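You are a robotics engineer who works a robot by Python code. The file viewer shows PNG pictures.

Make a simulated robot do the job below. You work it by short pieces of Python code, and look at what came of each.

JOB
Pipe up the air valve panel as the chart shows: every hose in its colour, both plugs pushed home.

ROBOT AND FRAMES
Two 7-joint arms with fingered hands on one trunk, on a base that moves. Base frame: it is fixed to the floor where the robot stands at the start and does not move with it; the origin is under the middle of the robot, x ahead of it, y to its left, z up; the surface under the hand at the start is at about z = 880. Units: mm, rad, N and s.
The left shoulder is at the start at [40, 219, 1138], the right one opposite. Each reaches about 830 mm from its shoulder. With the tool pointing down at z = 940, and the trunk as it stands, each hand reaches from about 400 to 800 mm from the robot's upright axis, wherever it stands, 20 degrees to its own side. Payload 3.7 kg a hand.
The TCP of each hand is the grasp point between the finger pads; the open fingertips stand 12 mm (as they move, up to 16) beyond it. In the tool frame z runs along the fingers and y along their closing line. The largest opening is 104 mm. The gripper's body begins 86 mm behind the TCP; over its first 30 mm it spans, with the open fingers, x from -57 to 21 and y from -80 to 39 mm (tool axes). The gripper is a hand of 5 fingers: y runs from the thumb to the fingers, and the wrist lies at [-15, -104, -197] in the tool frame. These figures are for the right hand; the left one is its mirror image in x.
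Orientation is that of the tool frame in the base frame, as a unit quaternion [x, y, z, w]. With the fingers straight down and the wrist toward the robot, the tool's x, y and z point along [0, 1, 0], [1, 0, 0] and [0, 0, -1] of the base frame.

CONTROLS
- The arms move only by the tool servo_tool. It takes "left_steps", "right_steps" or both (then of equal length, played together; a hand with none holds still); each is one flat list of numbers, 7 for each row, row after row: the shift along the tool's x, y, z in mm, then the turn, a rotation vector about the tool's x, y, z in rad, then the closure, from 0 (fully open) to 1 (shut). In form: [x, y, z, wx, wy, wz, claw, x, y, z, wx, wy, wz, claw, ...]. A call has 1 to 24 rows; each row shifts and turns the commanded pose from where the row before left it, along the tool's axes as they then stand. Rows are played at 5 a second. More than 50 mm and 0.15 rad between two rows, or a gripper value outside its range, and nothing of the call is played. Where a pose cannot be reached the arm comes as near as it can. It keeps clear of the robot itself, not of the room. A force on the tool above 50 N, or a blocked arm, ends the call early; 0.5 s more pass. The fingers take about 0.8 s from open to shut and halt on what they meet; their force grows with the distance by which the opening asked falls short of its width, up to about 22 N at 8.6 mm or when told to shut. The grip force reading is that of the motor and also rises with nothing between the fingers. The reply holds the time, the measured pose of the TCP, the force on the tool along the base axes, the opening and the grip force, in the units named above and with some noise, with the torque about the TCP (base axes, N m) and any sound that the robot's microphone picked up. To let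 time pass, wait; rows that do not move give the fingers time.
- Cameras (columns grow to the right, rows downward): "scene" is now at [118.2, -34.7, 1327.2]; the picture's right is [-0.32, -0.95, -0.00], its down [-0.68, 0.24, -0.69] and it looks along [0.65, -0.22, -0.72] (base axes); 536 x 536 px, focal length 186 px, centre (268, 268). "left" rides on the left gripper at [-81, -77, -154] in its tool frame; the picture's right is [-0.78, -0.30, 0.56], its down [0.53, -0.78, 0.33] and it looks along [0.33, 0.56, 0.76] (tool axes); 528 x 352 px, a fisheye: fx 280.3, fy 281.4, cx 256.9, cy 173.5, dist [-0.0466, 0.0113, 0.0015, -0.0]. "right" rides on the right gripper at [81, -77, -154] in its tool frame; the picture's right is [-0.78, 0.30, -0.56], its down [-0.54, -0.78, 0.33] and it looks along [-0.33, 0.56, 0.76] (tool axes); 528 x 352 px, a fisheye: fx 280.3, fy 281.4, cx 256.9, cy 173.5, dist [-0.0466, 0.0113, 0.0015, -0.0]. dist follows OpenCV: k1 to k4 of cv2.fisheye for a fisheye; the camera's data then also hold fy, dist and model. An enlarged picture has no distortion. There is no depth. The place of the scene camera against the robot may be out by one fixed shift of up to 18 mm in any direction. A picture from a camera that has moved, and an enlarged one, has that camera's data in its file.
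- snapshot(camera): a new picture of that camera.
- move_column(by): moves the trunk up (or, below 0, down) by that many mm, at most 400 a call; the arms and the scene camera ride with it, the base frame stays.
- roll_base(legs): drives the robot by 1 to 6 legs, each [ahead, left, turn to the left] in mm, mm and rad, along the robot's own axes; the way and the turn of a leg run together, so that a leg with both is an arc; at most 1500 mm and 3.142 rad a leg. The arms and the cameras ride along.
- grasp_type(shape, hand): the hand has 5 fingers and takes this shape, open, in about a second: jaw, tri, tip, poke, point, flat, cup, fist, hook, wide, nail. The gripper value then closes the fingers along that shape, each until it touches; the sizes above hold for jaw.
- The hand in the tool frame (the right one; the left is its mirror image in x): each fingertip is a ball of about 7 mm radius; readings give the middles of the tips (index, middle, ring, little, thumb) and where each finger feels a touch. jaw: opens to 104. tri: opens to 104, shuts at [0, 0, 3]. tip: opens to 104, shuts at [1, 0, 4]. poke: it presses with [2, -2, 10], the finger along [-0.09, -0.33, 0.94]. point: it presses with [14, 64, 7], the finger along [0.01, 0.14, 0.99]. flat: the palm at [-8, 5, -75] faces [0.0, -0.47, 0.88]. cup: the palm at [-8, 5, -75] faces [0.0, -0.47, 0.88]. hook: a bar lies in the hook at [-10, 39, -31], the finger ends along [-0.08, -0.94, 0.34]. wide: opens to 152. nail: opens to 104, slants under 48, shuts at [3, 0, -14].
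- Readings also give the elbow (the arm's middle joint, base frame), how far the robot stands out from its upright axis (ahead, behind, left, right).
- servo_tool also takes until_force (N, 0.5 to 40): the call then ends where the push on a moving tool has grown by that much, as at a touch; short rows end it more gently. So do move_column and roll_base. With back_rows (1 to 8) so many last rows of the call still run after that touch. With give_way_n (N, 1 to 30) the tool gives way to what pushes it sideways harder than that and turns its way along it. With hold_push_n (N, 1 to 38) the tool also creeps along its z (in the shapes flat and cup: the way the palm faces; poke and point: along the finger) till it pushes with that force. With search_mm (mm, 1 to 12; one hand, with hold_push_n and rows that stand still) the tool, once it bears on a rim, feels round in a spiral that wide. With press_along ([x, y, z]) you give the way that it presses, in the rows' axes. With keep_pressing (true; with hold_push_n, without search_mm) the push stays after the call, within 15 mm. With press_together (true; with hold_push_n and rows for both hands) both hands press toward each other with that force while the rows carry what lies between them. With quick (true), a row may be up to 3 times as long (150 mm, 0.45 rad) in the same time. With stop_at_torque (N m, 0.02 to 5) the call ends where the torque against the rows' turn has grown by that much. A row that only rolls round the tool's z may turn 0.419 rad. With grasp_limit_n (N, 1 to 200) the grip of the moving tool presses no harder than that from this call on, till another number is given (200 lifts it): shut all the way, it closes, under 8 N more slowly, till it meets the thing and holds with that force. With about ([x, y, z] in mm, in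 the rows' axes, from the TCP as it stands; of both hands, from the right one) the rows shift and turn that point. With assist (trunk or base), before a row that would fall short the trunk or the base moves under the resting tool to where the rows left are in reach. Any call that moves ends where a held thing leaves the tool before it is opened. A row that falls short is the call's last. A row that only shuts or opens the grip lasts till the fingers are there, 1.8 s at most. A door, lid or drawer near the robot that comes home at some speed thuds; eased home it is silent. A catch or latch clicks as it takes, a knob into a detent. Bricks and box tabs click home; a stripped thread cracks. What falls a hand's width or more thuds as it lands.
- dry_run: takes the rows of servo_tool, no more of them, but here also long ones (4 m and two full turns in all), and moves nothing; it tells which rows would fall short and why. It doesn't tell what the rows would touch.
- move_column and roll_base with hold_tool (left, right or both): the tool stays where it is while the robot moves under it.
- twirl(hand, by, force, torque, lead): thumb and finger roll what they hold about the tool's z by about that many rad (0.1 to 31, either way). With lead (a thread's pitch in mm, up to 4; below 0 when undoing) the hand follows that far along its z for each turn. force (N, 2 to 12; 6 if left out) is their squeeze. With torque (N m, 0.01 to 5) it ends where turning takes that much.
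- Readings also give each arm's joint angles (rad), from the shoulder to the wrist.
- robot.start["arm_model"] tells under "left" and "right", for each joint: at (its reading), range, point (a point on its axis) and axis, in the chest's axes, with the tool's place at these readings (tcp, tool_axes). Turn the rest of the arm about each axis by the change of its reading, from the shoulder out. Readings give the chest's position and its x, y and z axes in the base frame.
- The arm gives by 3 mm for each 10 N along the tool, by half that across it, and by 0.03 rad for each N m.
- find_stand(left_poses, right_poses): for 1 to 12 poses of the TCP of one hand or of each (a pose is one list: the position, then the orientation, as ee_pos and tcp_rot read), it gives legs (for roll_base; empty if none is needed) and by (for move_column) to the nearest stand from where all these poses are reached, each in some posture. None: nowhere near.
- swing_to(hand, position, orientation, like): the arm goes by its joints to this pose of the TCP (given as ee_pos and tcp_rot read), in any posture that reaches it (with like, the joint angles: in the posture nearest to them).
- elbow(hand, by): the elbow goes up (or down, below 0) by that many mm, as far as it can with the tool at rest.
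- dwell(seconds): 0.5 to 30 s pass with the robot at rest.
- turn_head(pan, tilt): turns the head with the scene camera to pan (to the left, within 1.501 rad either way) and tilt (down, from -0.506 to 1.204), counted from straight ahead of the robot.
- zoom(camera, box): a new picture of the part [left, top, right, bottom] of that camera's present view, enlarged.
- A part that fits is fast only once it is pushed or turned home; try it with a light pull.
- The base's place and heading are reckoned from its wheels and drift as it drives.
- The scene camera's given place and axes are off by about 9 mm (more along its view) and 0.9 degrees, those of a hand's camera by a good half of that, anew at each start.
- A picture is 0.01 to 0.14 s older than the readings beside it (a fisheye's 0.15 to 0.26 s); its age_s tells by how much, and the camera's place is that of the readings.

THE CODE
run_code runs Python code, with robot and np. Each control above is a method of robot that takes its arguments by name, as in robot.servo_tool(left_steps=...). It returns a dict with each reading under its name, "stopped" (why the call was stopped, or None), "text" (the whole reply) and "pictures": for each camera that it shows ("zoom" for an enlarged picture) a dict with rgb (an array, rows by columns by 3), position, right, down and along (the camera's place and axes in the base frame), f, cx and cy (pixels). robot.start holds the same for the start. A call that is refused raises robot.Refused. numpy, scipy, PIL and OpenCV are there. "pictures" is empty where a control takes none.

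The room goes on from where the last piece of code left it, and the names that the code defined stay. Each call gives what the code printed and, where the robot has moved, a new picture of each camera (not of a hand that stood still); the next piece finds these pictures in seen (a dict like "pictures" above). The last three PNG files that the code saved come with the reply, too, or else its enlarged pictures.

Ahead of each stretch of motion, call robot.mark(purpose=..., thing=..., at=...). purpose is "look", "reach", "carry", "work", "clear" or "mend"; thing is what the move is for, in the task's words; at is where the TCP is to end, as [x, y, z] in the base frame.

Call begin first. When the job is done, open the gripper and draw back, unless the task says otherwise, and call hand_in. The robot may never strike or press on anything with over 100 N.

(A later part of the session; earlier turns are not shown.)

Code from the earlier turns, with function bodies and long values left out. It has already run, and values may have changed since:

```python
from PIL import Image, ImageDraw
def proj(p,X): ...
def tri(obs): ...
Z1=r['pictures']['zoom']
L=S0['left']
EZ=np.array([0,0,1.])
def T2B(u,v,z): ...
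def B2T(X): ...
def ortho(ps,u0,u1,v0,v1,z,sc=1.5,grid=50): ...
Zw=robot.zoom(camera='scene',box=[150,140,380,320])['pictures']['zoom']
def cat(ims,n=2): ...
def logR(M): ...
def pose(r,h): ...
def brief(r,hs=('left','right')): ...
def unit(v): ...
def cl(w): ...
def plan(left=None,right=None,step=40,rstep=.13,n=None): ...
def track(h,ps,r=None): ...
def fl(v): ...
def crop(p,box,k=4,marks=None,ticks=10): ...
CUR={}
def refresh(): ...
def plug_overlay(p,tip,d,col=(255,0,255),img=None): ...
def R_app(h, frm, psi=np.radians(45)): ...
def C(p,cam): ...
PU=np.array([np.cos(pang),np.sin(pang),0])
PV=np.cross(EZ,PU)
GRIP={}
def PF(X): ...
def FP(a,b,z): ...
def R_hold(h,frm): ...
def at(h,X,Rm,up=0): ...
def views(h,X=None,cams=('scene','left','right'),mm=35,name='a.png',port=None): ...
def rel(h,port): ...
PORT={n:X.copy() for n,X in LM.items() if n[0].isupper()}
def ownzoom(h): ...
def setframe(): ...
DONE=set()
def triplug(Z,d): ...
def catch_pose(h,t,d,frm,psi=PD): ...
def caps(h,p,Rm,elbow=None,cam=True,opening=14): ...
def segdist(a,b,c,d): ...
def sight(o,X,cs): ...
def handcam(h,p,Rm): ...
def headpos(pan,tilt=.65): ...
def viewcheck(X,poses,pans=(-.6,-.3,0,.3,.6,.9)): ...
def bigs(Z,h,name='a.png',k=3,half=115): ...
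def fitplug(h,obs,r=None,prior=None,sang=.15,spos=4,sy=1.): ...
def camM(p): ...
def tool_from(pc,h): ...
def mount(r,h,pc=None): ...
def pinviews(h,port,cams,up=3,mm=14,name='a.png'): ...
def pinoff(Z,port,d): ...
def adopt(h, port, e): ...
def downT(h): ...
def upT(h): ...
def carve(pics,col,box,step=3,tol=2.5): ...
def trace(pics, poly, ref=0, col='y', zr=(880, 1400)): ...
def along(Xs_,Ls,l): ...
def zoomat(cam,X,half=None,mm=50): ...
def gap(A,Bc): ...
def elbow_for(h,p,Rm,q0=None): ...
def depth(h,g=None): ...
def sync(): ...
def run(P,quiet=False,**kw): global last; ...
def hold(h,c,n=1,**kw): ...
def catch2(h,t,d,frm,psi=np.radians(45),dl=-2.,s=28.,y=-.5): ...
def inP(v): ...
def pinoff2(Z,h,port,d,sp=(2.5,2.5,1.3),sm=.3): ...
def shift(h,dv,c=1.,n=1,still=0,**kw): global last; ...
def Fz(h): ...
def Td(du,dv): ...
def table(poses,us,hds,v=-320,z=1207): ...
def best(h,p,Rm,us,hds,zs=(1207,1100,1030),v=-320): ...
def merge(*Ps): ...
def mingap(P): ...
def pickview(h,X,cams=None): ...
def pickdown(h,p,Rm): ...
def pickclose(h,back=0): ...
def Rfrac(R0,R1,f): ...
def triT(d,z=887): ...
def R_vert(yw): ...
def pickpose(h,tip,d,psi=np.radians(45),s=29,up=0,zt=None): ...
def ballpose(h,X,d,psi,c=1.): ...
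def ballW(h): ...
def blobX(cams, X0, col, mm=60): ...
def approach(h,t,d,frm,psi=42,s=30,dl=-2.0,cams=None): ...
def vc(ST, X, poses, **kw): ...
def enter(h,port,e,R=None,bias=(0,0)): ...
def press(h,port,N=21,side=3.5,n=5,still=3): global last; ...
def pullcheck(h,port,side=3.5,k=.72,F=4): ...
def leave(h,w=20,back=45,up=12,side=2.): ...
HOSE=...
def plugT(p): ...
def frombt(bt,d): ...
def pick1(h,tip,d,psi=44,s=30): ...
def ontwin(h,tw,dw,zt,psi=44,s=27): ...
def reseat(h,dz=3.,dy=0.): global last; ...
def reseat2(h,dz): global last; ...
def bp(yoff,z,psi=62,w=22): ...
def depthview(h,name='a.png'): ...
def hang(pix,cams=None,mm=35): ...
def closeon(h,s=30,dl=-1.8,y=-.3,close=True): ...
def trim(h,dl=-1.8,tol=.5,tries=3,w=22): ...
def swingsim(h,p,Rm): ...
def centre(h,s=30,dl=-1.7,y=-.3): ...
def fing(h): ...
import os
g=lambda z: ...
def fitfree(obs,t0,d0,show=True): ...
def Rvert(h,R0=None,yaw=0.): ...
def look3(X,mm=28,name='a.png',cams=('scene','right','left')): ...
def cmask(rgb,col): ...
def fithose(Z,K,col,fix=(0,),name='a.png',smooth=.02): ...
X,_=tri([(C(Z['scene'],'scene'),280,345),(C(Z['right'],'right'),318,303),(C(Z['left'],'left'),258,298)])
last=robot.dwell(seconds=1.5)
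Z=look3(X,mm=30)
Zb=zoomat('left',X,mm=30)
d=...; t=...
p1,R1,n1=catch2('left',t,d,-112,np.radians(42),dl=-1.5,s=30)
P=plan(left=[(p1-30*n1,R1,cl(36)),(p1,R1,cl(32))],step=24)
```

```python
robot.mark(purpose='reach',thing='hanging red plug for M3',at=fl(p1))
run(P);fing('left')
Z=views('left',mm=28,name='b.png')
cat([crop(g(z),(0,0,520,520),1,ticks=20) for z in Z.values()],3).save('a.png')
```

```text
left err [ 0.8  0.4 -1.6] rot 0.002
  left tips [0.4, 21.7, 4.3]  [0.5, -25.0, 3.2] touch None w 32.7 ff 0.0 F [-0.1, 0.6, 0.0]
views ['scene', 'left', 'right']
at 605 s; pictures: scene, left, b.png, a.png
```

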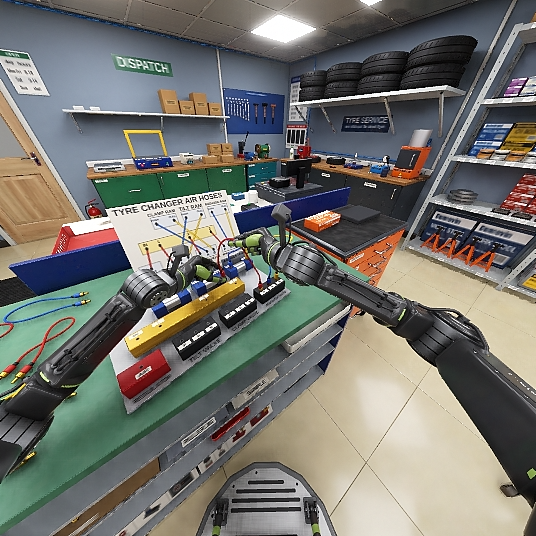

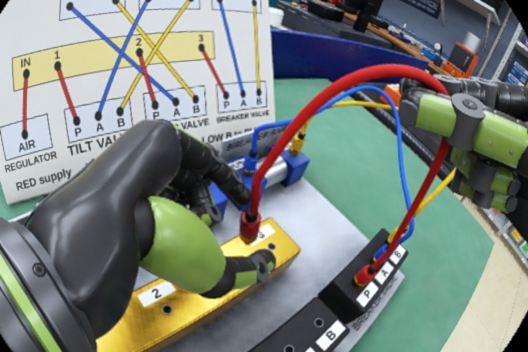

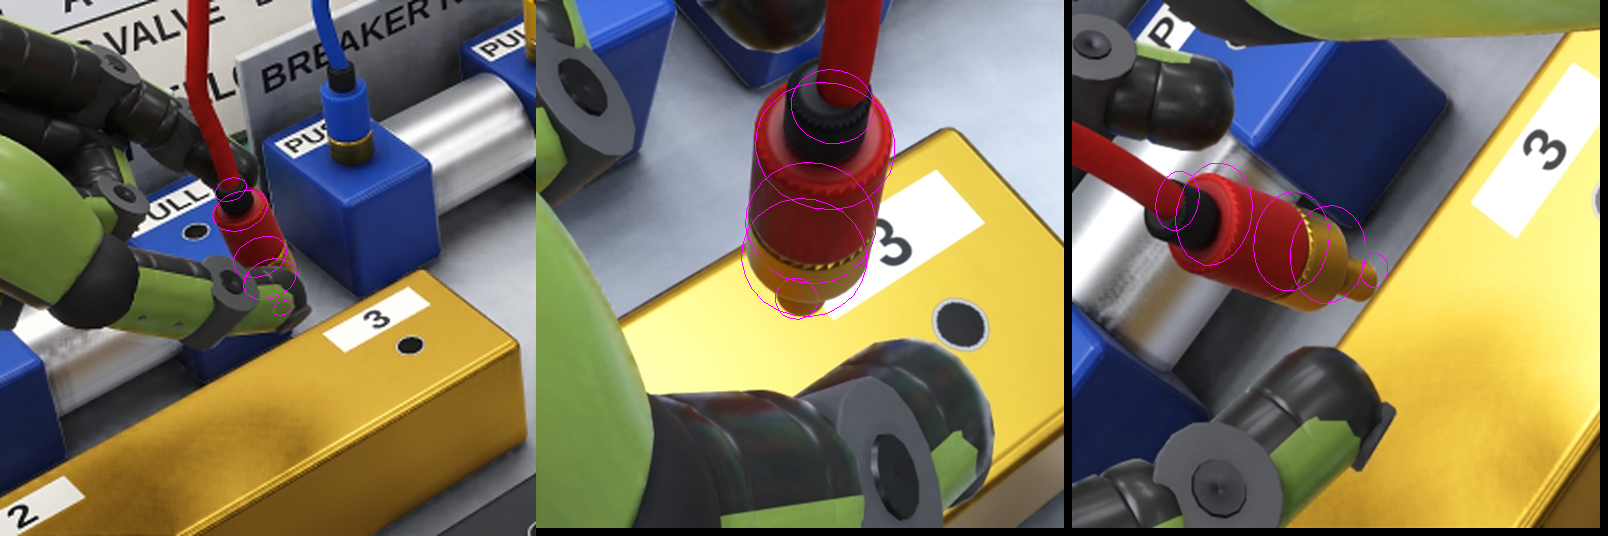

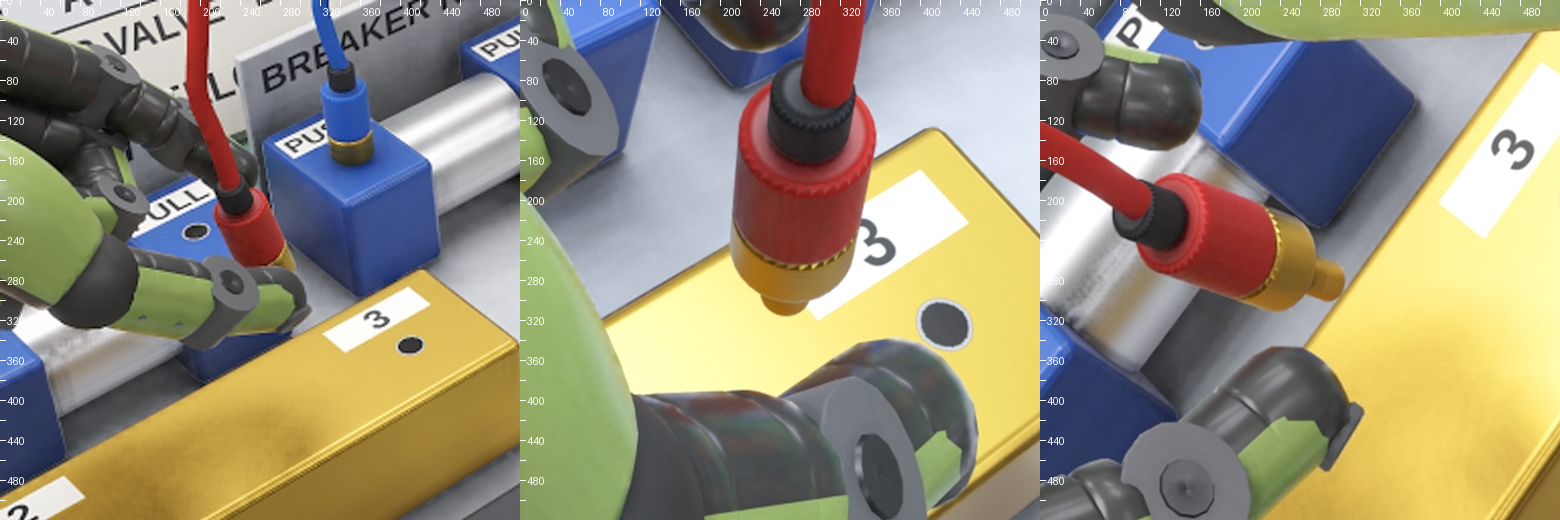

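```python
t,d=fitfree([(Z['scene'],'scene',47,(232,191),.6),(Z['scene'],'scene',39,(240,213),.6),(Z['right'],'right',0,(292,281),.6),(Z['right'],'right',47,(101,210),.6),(Z['right'],'right',39,(135,223),.6),(Z['left'],'left',47,(291,96),.4),(Z['left'],'left',12,(270,246),.4),(Z['left'],'left',39,(287,138),.4),(Z['left'],'left',0,(265,294),.4)],t,d)
p,Rm=pose(last,'left');GRIP['left']=(Rm.T@(t-p),Rm.T@d);depth('left');print(GRIP['left'])
depthview('left')
```

```text
tip [283.3  86.  964. ] dir [ 0.2  0.  -1. ] res [-1.7 -1.3 -1.1 -1.8  1.4 -2.8 -0.7 -1.5 -0.1 -1.7  0.9  2.1 -0.4  2.1
  0.3  1.2 -1.1  0.4]
   left depth offset -1.8 (+ is outward), grip 28.6 from tip, y -0.9
(array([19.7, -0.7, 24. ]), array([0.7, 0. , 0.7]))
at 605 s; pictures: a.png
```

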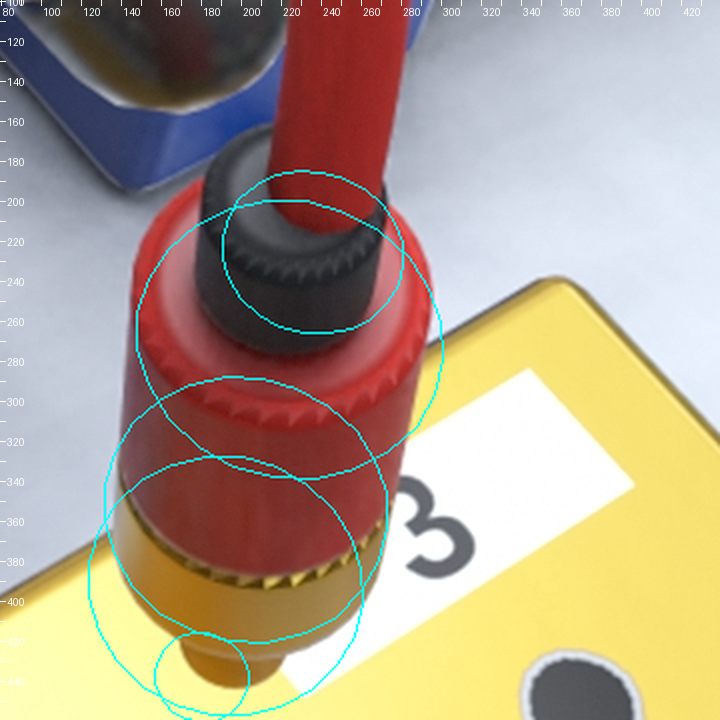

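```python
p,Rm=pose(last,'left');GRIP['left']=(Rm.T@(t-p),Rm.T@d)
ims=[]
for c in('right','scene','left'):
    z=Z[c];pc=C(z,c);im=Image.fromarray(g(z)['rgb']).copy();dr=ImageDraw.Draw(im)
    for i in(0,4):
        X=p+Rm@np.array(last['left_fingertips'][i]);u,v=proj(pc,X);r_=7*pc['f']/np.linalg.norm(X-pc['position']);dr.ellipse([u-r_,v-r_,u+r_,v+r_],outline='cyan')
    ims.append(plug_overlay(pc,t,d,img=im))
    print(c,'n->',np.round(proj(pc,t-30*d+Rm@np.array([-.7,0,.7]))-proj(pc,t-30*d),1),'y->',np.round(proj(pc,t-30*d+Rm[:,1])-proj(pc,t-30*d),1))
cat(ims,3).save('a.png')
```

```text
right n-> [ 4.9 -4.1] y-> [-2.7 -5.8]
scene n-> [ 3.8 -1.3] y-> [-0.9 -2.6]
left n-> [ 9.1 -2.1] y-> [-2.8 -8.6]
at 605 s; pictures: a.png
```

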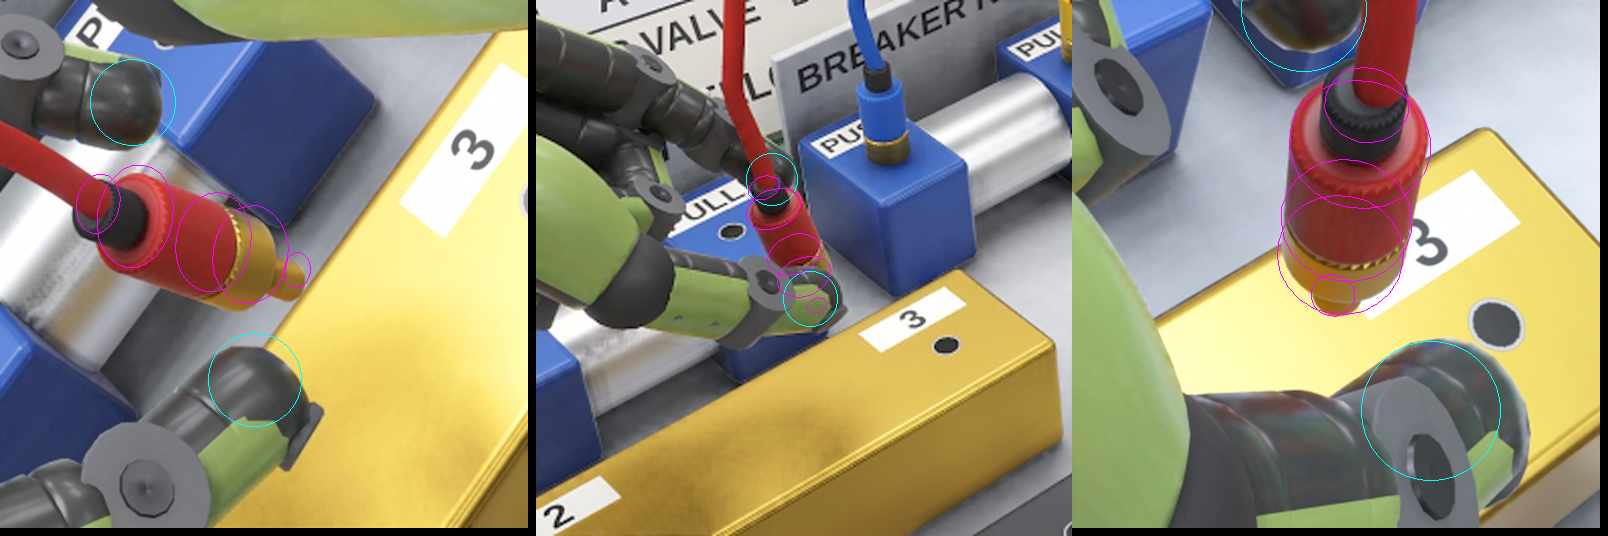

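```python
robot.mark(purpose='reach',thing='hanging red plug for M3',at=fl(pose(last,'left')[0]))
p,Rm=pose(last,'left');n_=depth('left')[3]
shift('left',-.5*Rm@n_,c=cl(20),n=1,still=1);p2,Rm=pose(last,'left');GRIP['left']=(Rm.T@(t-p2),Rm.T@d);dl0=depth('left')[0]
if -2.3<dl0<-.9:
    hold('left',1.,n=2,grasp_limit_n=200)
fing('left')
Z=views('left',mm=28,name='b.png')
```

```text
left depth offset -1.8 (+ is outward), grip 28.6 from tip, y -0.9
   left depth offset -1.4 (+ is outward), grip 28.4 from tip, y -0.8
  left tips [-1.3, 11.2, 3.9]  [0.0, -11.0, 1.3] touch [[-0.9, 8.3, 2.6], None, None, None, [-0.3, -6.0, 2.4]] w 11.0 ff 21.9 F [0.5, 1.5, 0.3]
views ['scene', 'left', 'right']
at 607 s; pictures: scene, left, b.png
```

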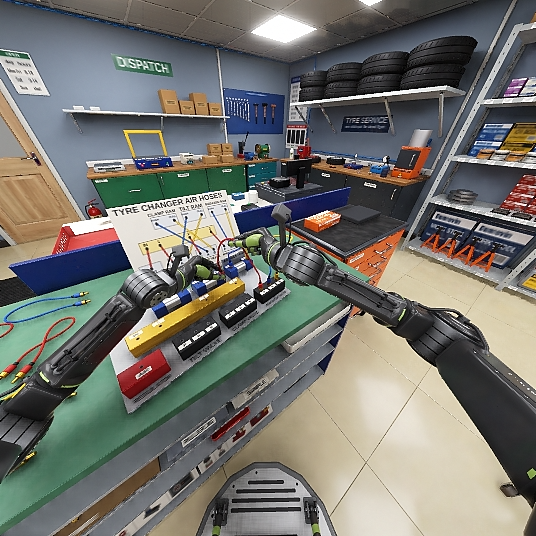

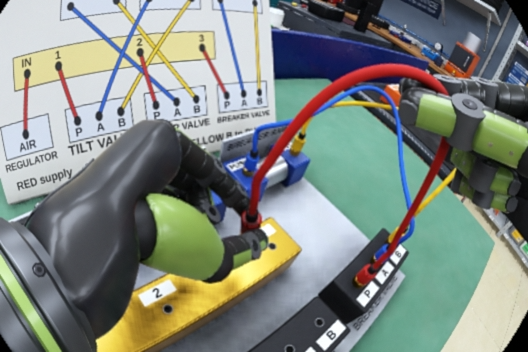

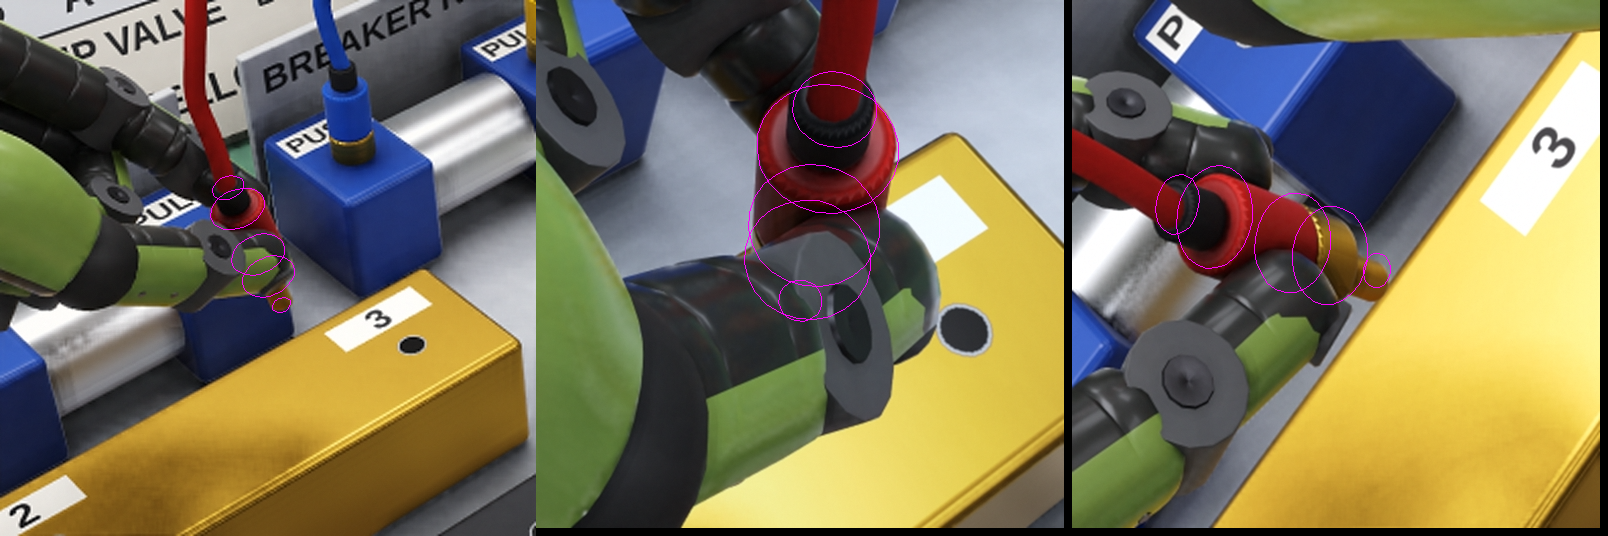

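```python
p,Rm=pose(last,'right');RR=R_app('right',18,np.radians(72));RL=R_hold('left',-112)
PR=plan(right=[(p-4*EZ,Rm,cl(26)),(p-22*Rm[:,2]-12*EZ,Rm,cl(32)),(p-70*Rm[:,2]-35*EZ,Rm,cl(32)),(FP(372,-60,1000),RR,cl(32))],step=35)
PL=plan(left=[(*pose(last,'left'),1.),at('left',PORT['M3']-10*PU,RL,18),at('left',PORT['M3'],RL,4)],step=14,rstep=.06)
P=merge(PL,PR);mingap(P);track('left',P['left']);track('right',P['right'])
robot.mark(purpose='carry',thing='red plug to M3',at=fl(P['left'][-1][0]))
run(P);fing('left');rel('left','M3')
Z2=views('left',mm=28,name='b.png',port='M3')
Z=pinviews('left','M3',('scene','right'))
```

```text
min hand gap 86 at row 0
  track left end [ 0.84  0.58 -0.74  1.75  0.61 -1.13  1.43] min margin 0.57 maxerr 0.0
  track right end [ 0.48  0.49 -0.68  2.08  0.09 -0.89  1.99] min margin 0.44 maxerr 0.0
   left err [0.5 0.4 2.6] rot 0.004
   right err [ 0.9 -0.4  1.9] rot 0.005
  left tips [-0.3, 11.1, 3.3]  [0.0, -11.0, 1.3] touch [[-0.4, 8.5, 2.6], None, None, None, [0.1, -6.0, 1.4]] w 9.6 ff 22.2 F [-0.2, -0.3, -0.8]
   left M3 pin [0.5 0.4 6.6] tilt -0.1 0.1 F [-0.2 -0.3 -0.8]
views ['scene', 'left', 'right']
at 610 s; pictures: scene, right, left, b.png, a.png
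```

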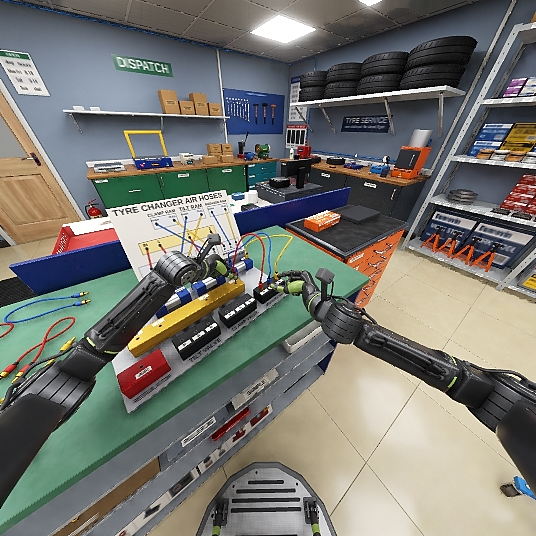

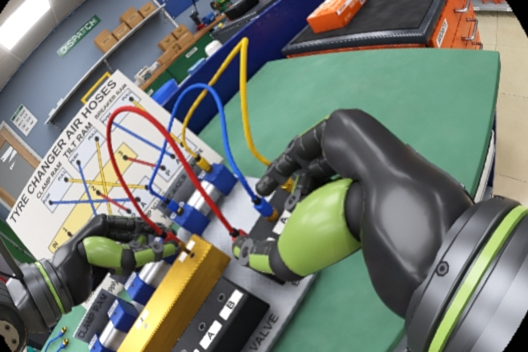

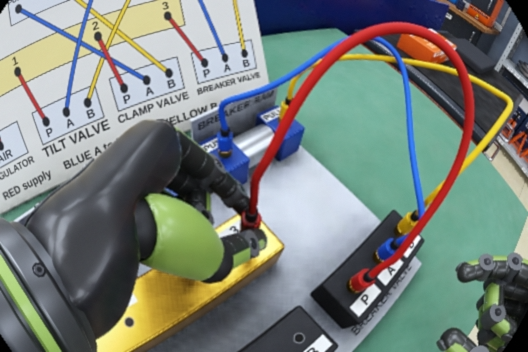

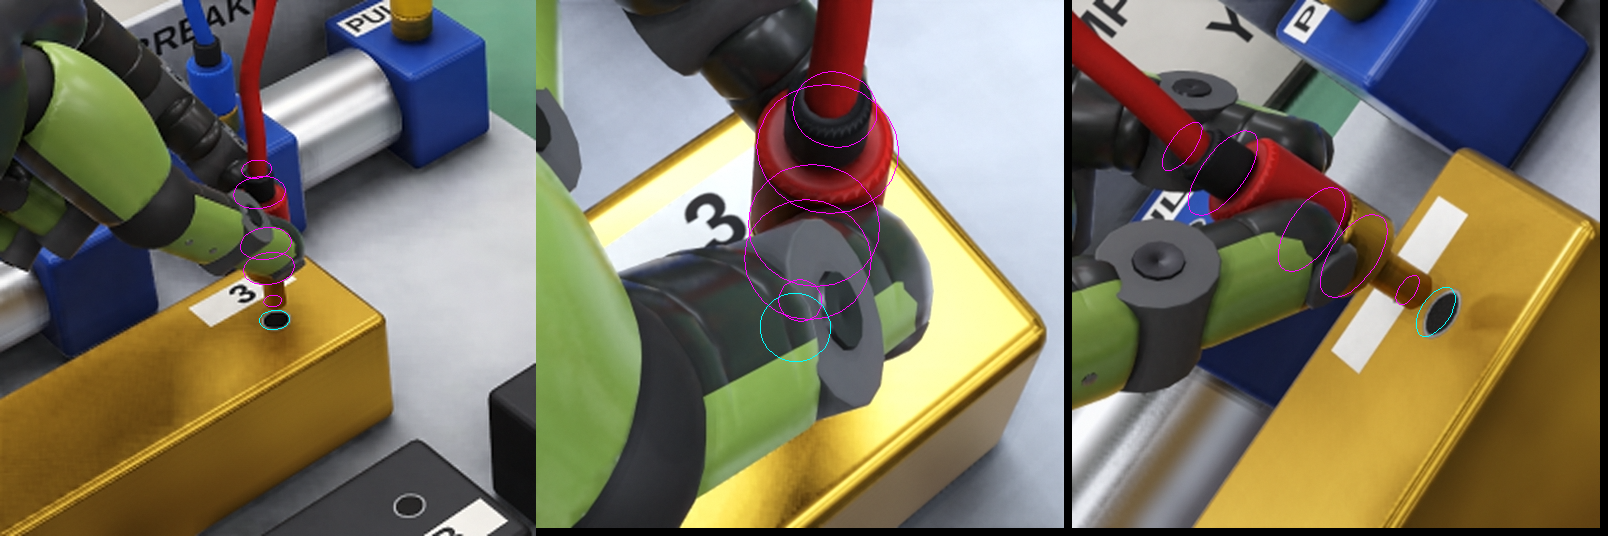

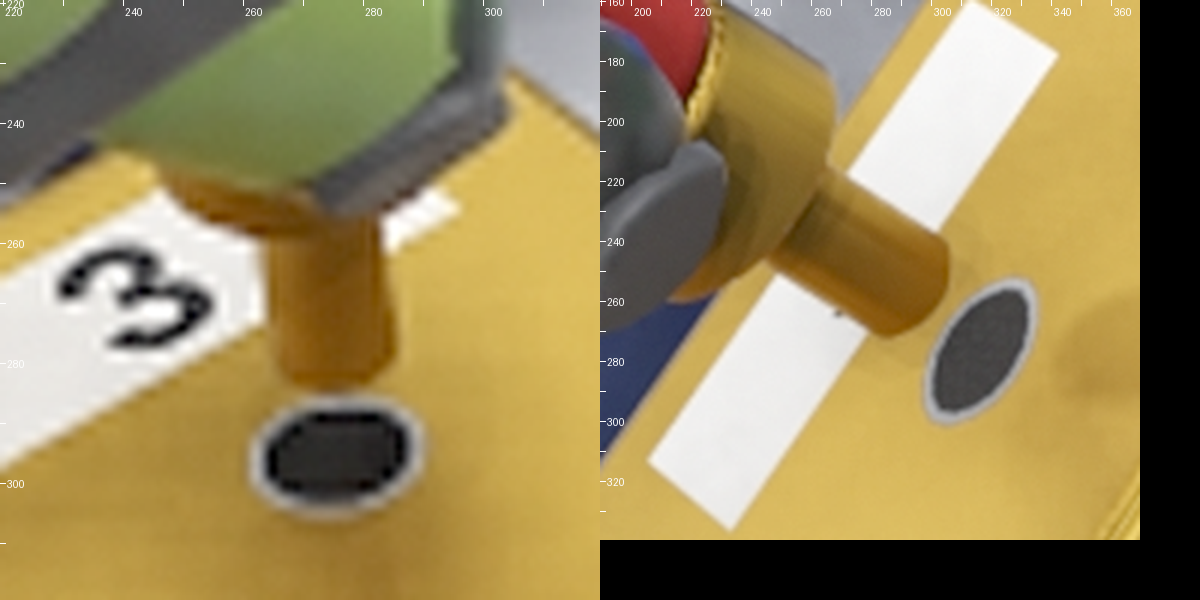

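```python
e=pinoff2(Z,'left','M3',{'scene':((273.5,277.5),(274,295)),'right':((289,254),(312.5,276.5))})
enter('left','M3',e)
Z2=views('left',mm=28,name='b.png',port='M3')
```

```text
pin offset [0.9 0.3 5.3] model [0.5 0.4 6.6] res/sig [ 0.1 -0.  -0.9  0.2 -0.4 -0.2  0.3] sd [0.3 0.6 0.5]
   left M3 pin [-0.3 -0.9  2.6] tilt -0.1 0.1 F [-0.   0.1 -0.2]
  >> ["stopped in row 4 (left hand): the force on the tool changed by as much as was asked; the commanded pose now lies on the row's line, as far along as the tool got"]
   left M3 pin [ 0.7 -0.2 -2.9] tilt 0.1 0.2 F [0.6 1.5 0. ]
  left tips [-0.3, 11.1, 3.3]  [-1.0, -11.2, 1.5] touch [[-1.0, 7.6, 3.1], None, None, None, [-0.5, -5.8, 2.3]] w 9.8 ff 22.0 F [0.7, 1.5, 0.0]
views ['scene', 'left', 'right']
at 612 s; pictures: scene, left, b.png
```

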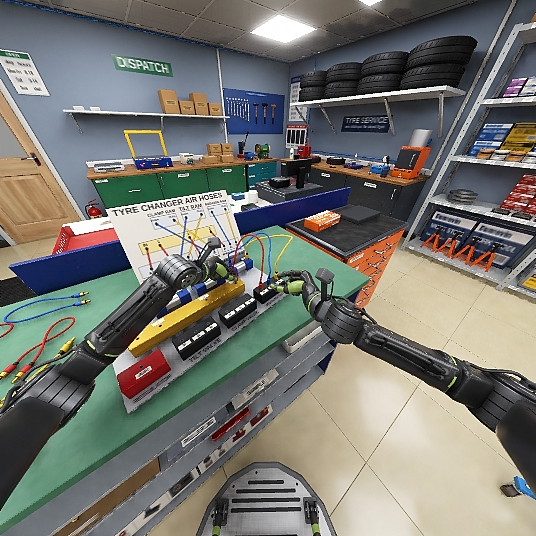

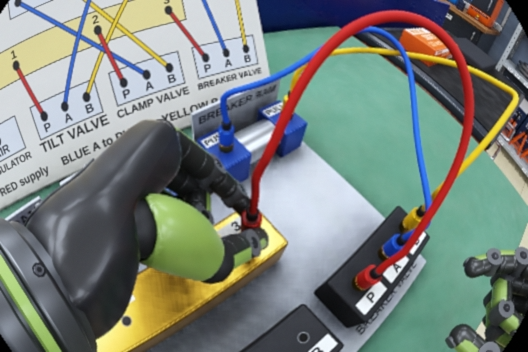

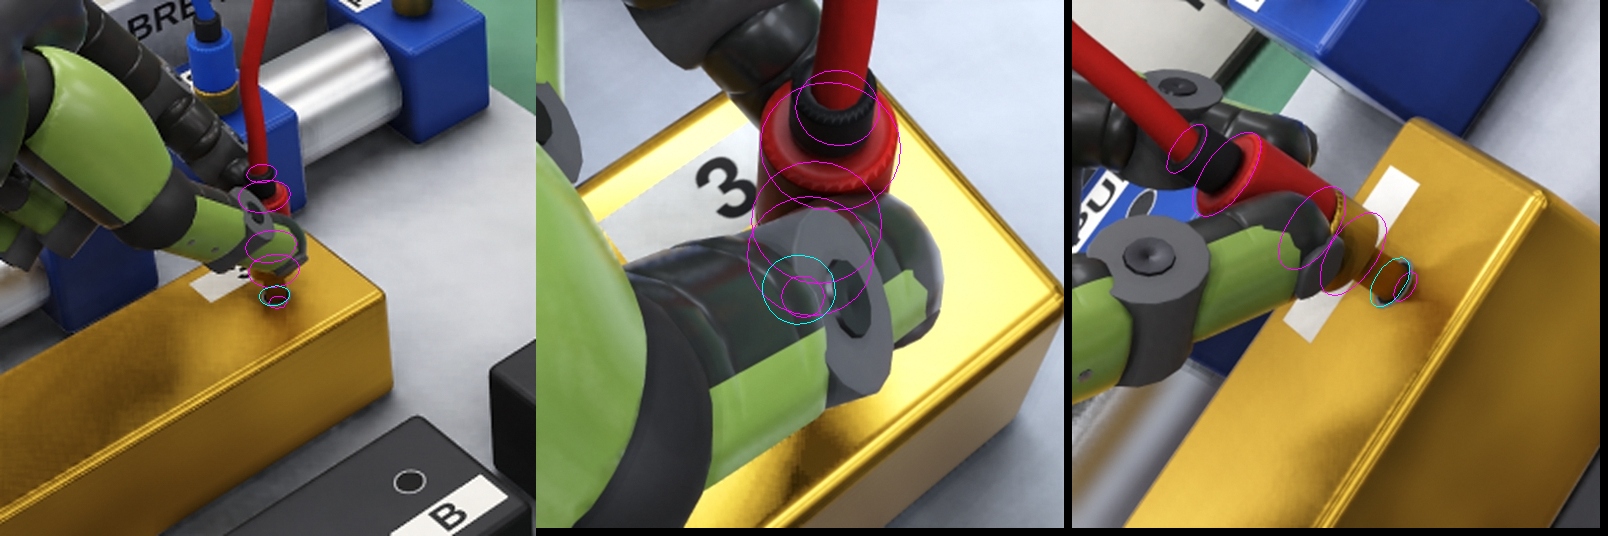

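```python
robot.mark(purpose='work',thing='red plug home in M3',at=fl(pose(last,'left')[0]-11*EZ))
ok=press('left','M3',side=3.,n=5,still=3);print(ok)
if ok: pullcheck('left','M3',k=.9,side=3.)
Z2=views('left',mm=28,name='b.png',port='M3')
```

```text
>> ['heard: snap']
   left M3 pin [  0.9  -0.3 -16.3] tilt 1.3 0.6 F [ 1.   3.4 19.2]
  left tips [-0.3, 11.1, 3.3]  [-1.4, -10.3, 1.9] touch [[-1.4, 7.0, 2.6], None, None, None, [-1.8, -5.8, 1.6]] w 10.6 ff 22.0 F [1.2, 3.3, 19.2]
True
  pull F 0.4 rise 2.4
  pull F -2.8 rise 5.0
   left M3 pin [  1.    1.4 -11.3] tilt -0.1 -0.2 F [-1.2 -1.  -2.8]
  left tips [-0.9, 10.9, 4.5]  [-0.2, -10.8, 1.8] touch [[-0.9, 7.8, 4.0], None, None, None, [0.2, -6.2, 2.3]] w 9.1 ff 22.2 F [-1.3, -0.9, -2.8]
views ['scene', 'left', 'right']
at 616 s; pictures: scene, left, b.png
```

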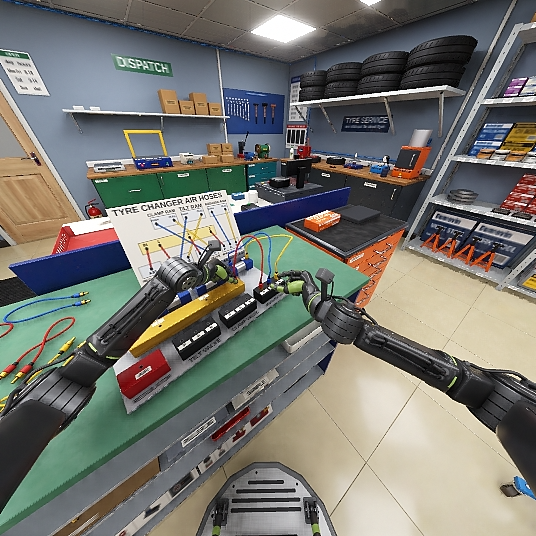

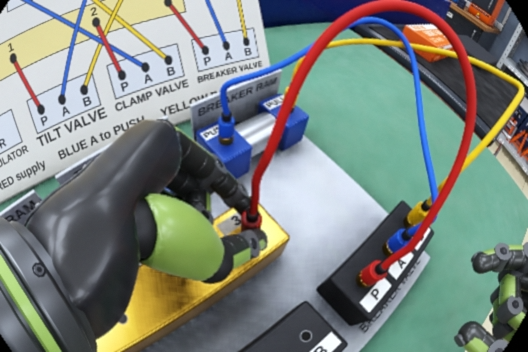

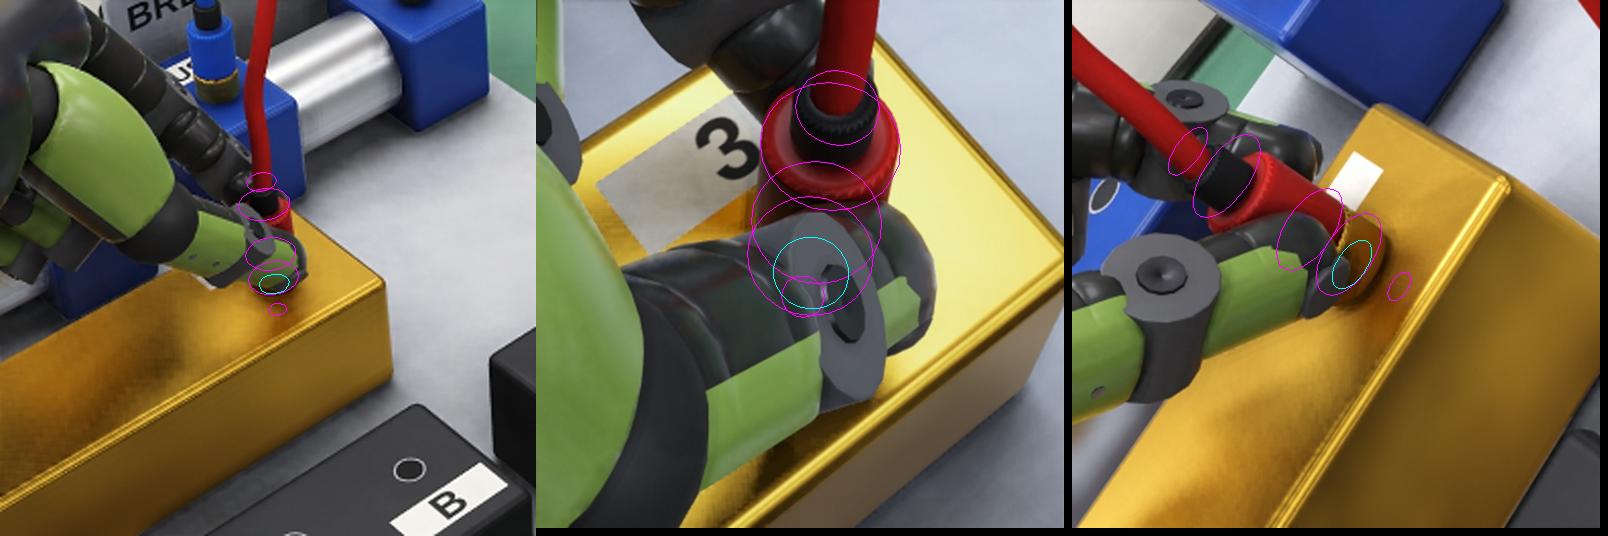

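```python
DONE.add('M3')
print(HOSE)
```

```text
{'Rs': [((212, 292), (239, 331)), ((243, 268), (270, 309))], 'R3': [((76, 241), (122, 221)), ((63, 202), (109, 183))], 'B3': [((18, 135), (65, 129)), ((13, 95), (60, 89))], 'R4': [((311, 121), (264, 120)), ((312, 80), (265, 78))], 'Y2': [((349, 338), (321, 298)), ((379, 309), (349, 270))], 'Y3': [((377, 199), (333, 211)), ((362, 162), (318, 174))], 'RU': [((3.6, 451), (48, 466)), ((17, 414), (61, 429))], 'B2': [((365, 532), (321, 547)), ((355, 492), (310, 503))]}
at 616 s; pictures: none, as the robot has not moved
```

```python
p,Rm=pose(last,'left');W=leave('left',w=22,back=50,up=22,side=1.)
W+=[(FP(170,90,1060),Rm,cl(27))]
P=plan(left=W,step=35);track('left',P['left'])
robot.mark(purpose='clear',thing='red plug in M3',at=fl(W[-1][0]))
run(P)
robot.mark(purpose='look',thing='hoses on the table',at=fl(W[-1][0]))
last=robot.turn_head(pan=1.1,tilt=.65);sync();refresh()
zs=[C(zoomat('scene',T2B(u,v,885),mm=190),'scene') for u,v in((130,450),(330,450),(130,170),(330,170))]
ortho([C(CUR['scene'],'scene')]+zs,-30,480,20,620,885,sc=2).save('a.png')
```

```text
track left end [ 0.81  1.08 -0.52  2.12  1.04 -1.2   1.44] min margin 0.39 maxerr 0.0
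   left err [-0.8 -1.2  1.6] rot 0.003
at 620 s; pictures: scene, left, a.png
```

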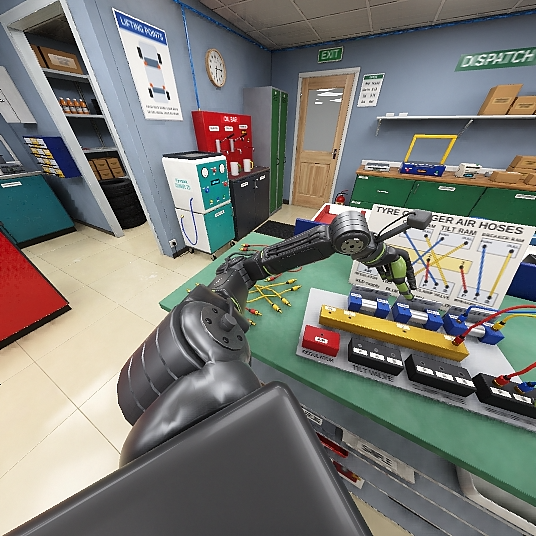

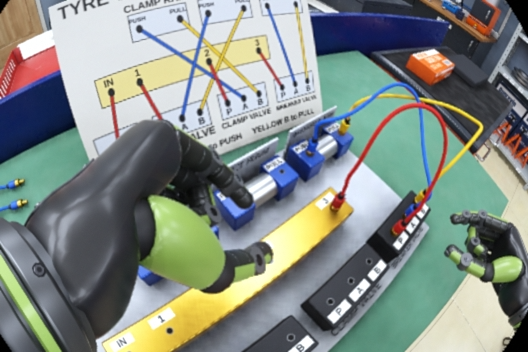

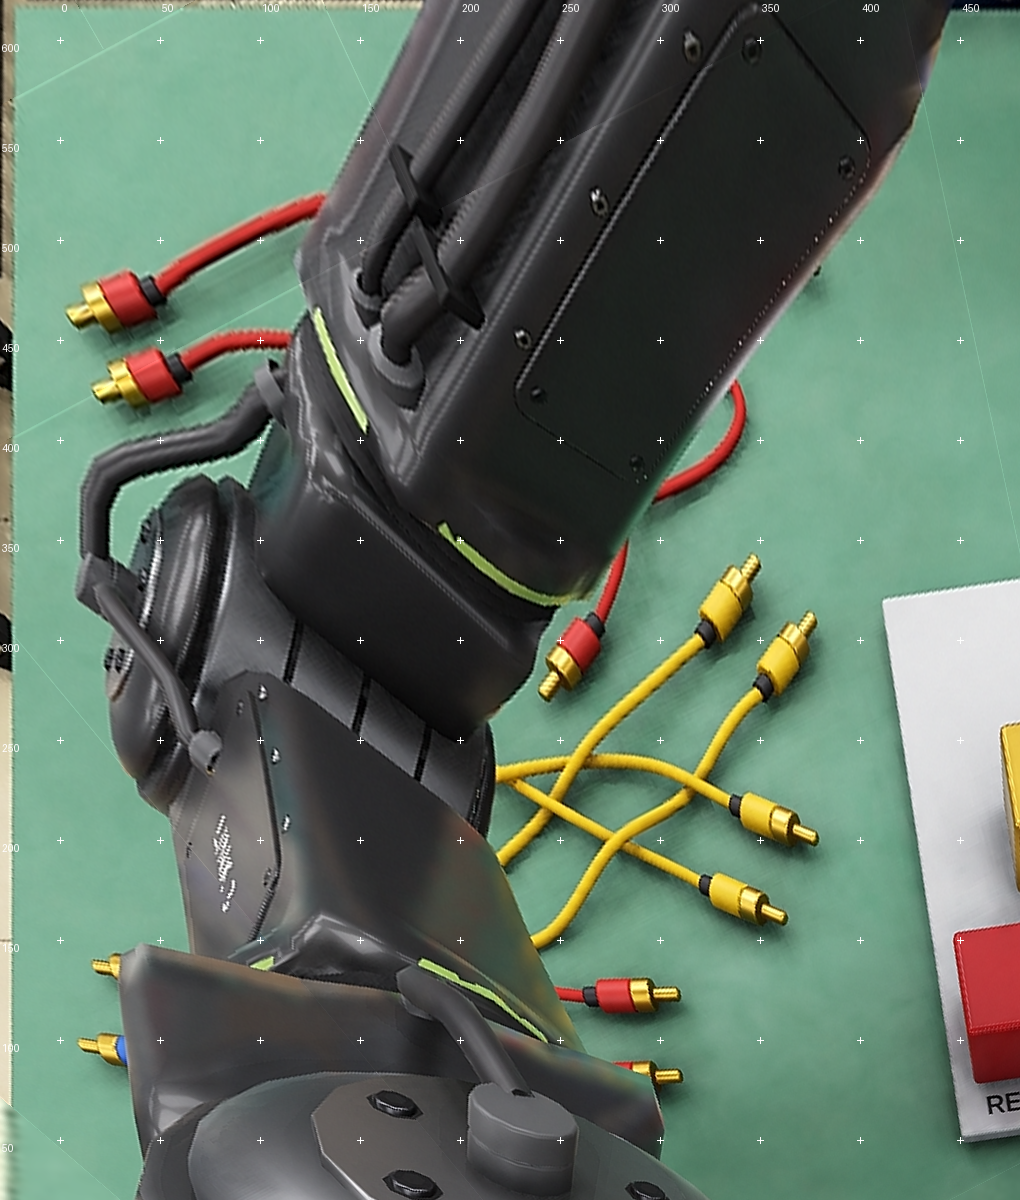

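```python
import glob
print([(f,Image.open(f).size) for f in sorted(glob.glob('*.png'),key=os.path.getmtime)][-30:])
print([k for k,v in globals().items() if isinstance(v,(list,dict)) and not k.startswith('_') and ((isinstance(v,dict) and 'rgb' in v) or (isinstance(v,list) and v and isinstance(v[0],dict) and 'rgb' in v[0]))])
brief(last)
```

```text
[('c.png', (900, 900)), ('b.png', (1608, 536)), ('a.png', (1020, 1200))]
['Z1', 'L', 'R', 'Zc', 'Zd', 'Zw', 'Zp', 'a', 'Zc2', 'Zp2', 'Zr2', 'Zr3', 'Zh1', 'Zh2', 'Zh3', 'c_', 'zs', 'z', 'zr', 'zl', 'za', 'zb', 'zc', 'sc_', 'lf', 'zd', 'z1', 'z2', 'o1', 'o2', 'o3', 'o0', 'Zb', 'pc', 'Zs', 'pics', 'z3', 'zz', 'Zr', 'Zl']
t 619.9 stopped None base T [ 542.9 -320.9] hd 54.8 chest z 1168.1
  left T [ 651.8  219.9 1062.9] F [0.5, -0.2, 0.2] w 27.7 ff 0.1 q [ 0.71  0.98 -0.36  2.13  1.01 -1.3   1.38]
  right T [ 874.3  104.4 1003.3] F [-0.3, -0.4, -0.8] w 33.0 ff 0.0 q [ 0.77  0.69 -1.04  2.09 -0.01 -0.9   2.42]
at 620 s; pictures: none, as the robot has not moved
```

```python
for nm in ['L','R','zs','pics']:
    v=globals()[nm]
    for p_ in (v if isinstance(v,list) else [v]): print(nm,np.round(B2T(p_['position'])),p_['rgb'].shape,round(p_['f']))
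s0=robot.start['pictures']['scene'];print(B2T(s0['position']))
for nm in ['Z1','Zc','Zd','Zw','Zp','Zc2','Zp2','Zr2','Zr3','Zh1','Zh2','Zh3','zr','zl','za','zb','zc','sc_','lf','zd','z1','z2','o1','o2','o3','o0','z3']:
    v=globals()[nm];v=v[0] if isinstance(v,list) else v
    pos=np.array(v['position']);al=np.array(v['along']);X=pos+al*(885-pos[2])/al[2];print(nm,np.round(B2T(pos)),np.round(B2T(X)[:2]),round(v['f']),end=' | ')
```

```text
L [  96.  396. 1186.] (352, 528, 3) 280
R [ -90.  251. 1270.] (352, 528, 3) 280
zs [ 498. -210. 1360.] (536, 536, 3) 1260
zs [ 498. -210. 1360.] (536, 536, 3) 1144
zs [ 498. -210. 1360.] (536, 536, 3) 957
zs [ 498. -210. 1360.] (536, 536, 3) 866
pics [ 786. -205. 1400.] (536, 536, 3) 1059
pics [1125.   83. 1124.] (528, 528, 3) 480
pics [ 758.  218. 1259.] (528, 528, 3) 356
[-295.3  356.1 1327.2]
Z1 [-295.  356. 1327.] [124. 306.] 996 | Zc [-295.  356. 1327.] [124. 306.] 1131 | Zd [ -90.  251. 1270.] [219. 145.] 1414 | Zw [-295.  356. 1327.] [124. 306.] 433 | Zp [-295.  356. 1327.] [124. 306.] 1106 | Zc2 [ 110. -215. 1336.] [374. 220.] 1131 | Zp2 [ 110. -215. 1336.] [374. 220.] 1106 | Zr2 [ 306.  -95. 1271.] [548. 124.] 812 | Zr3 [ 306.  -95. 1271.] [548. 124.] 752 | Zh1 [ 110. -215. 1336.] [374. 220.] 996 | Zh2 [ 110. -215. 1336.] [374. 220.] 996 | Zh3 [ 110. -215. 1336.] [374. 220.] 498 | zr [ 25. 177. 948.] [ 75. 370.] 1234 | zl [-173.  265. 1002.] [153. 436.] 1505 | za [ 858.  101. 1106.] [1004.  223.] 1007 | zb [ 878.  222. 1191.] [832. 499.] 1134 | zc [ 862.  102. 1126.] [1022.  236.] 640 | sc_ [ 672. -252. 1395.] [1081.  159.] 186 | lf [ 804.  204. 1236.] [764. 482.] 280 | zd [ 878.  222. 1191.] [832. 499.] 496 | z1 [237.  90. 938.] [111. 291.] 1970 | z2 [231.  91. 957.] [108. 293.] 1970 | o1 [ 984.  221. 1185.] [920. 282.] 1970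 | o2 [ 906.  349. 1037.] [1044.  258.] 1970 | o3 [1085.   43. 1362.] [1061.  912.] 1970 | o0 [ 905.  350. 1029.] [1035.  263.] 1970 | z3 [ 983.  221. 1185.] [920. 284.] 1854 |
at 620 s; pictures: none, as the robot has not moved
```

```python
def P_(v): return v if isinstance(v,list) else [v]
a1=ortho([C(L,'left')],-30,430,20,620,885,sc=1.7)
a2=ortho([C(p_,'scene') for p_ in P_(Zw)+P_(Z1)],-30,430,20,620,885,sc=1.7)
cat([a1,a2],2).save('a.png')
```

```text
at 620 s; pictures: a.png
```

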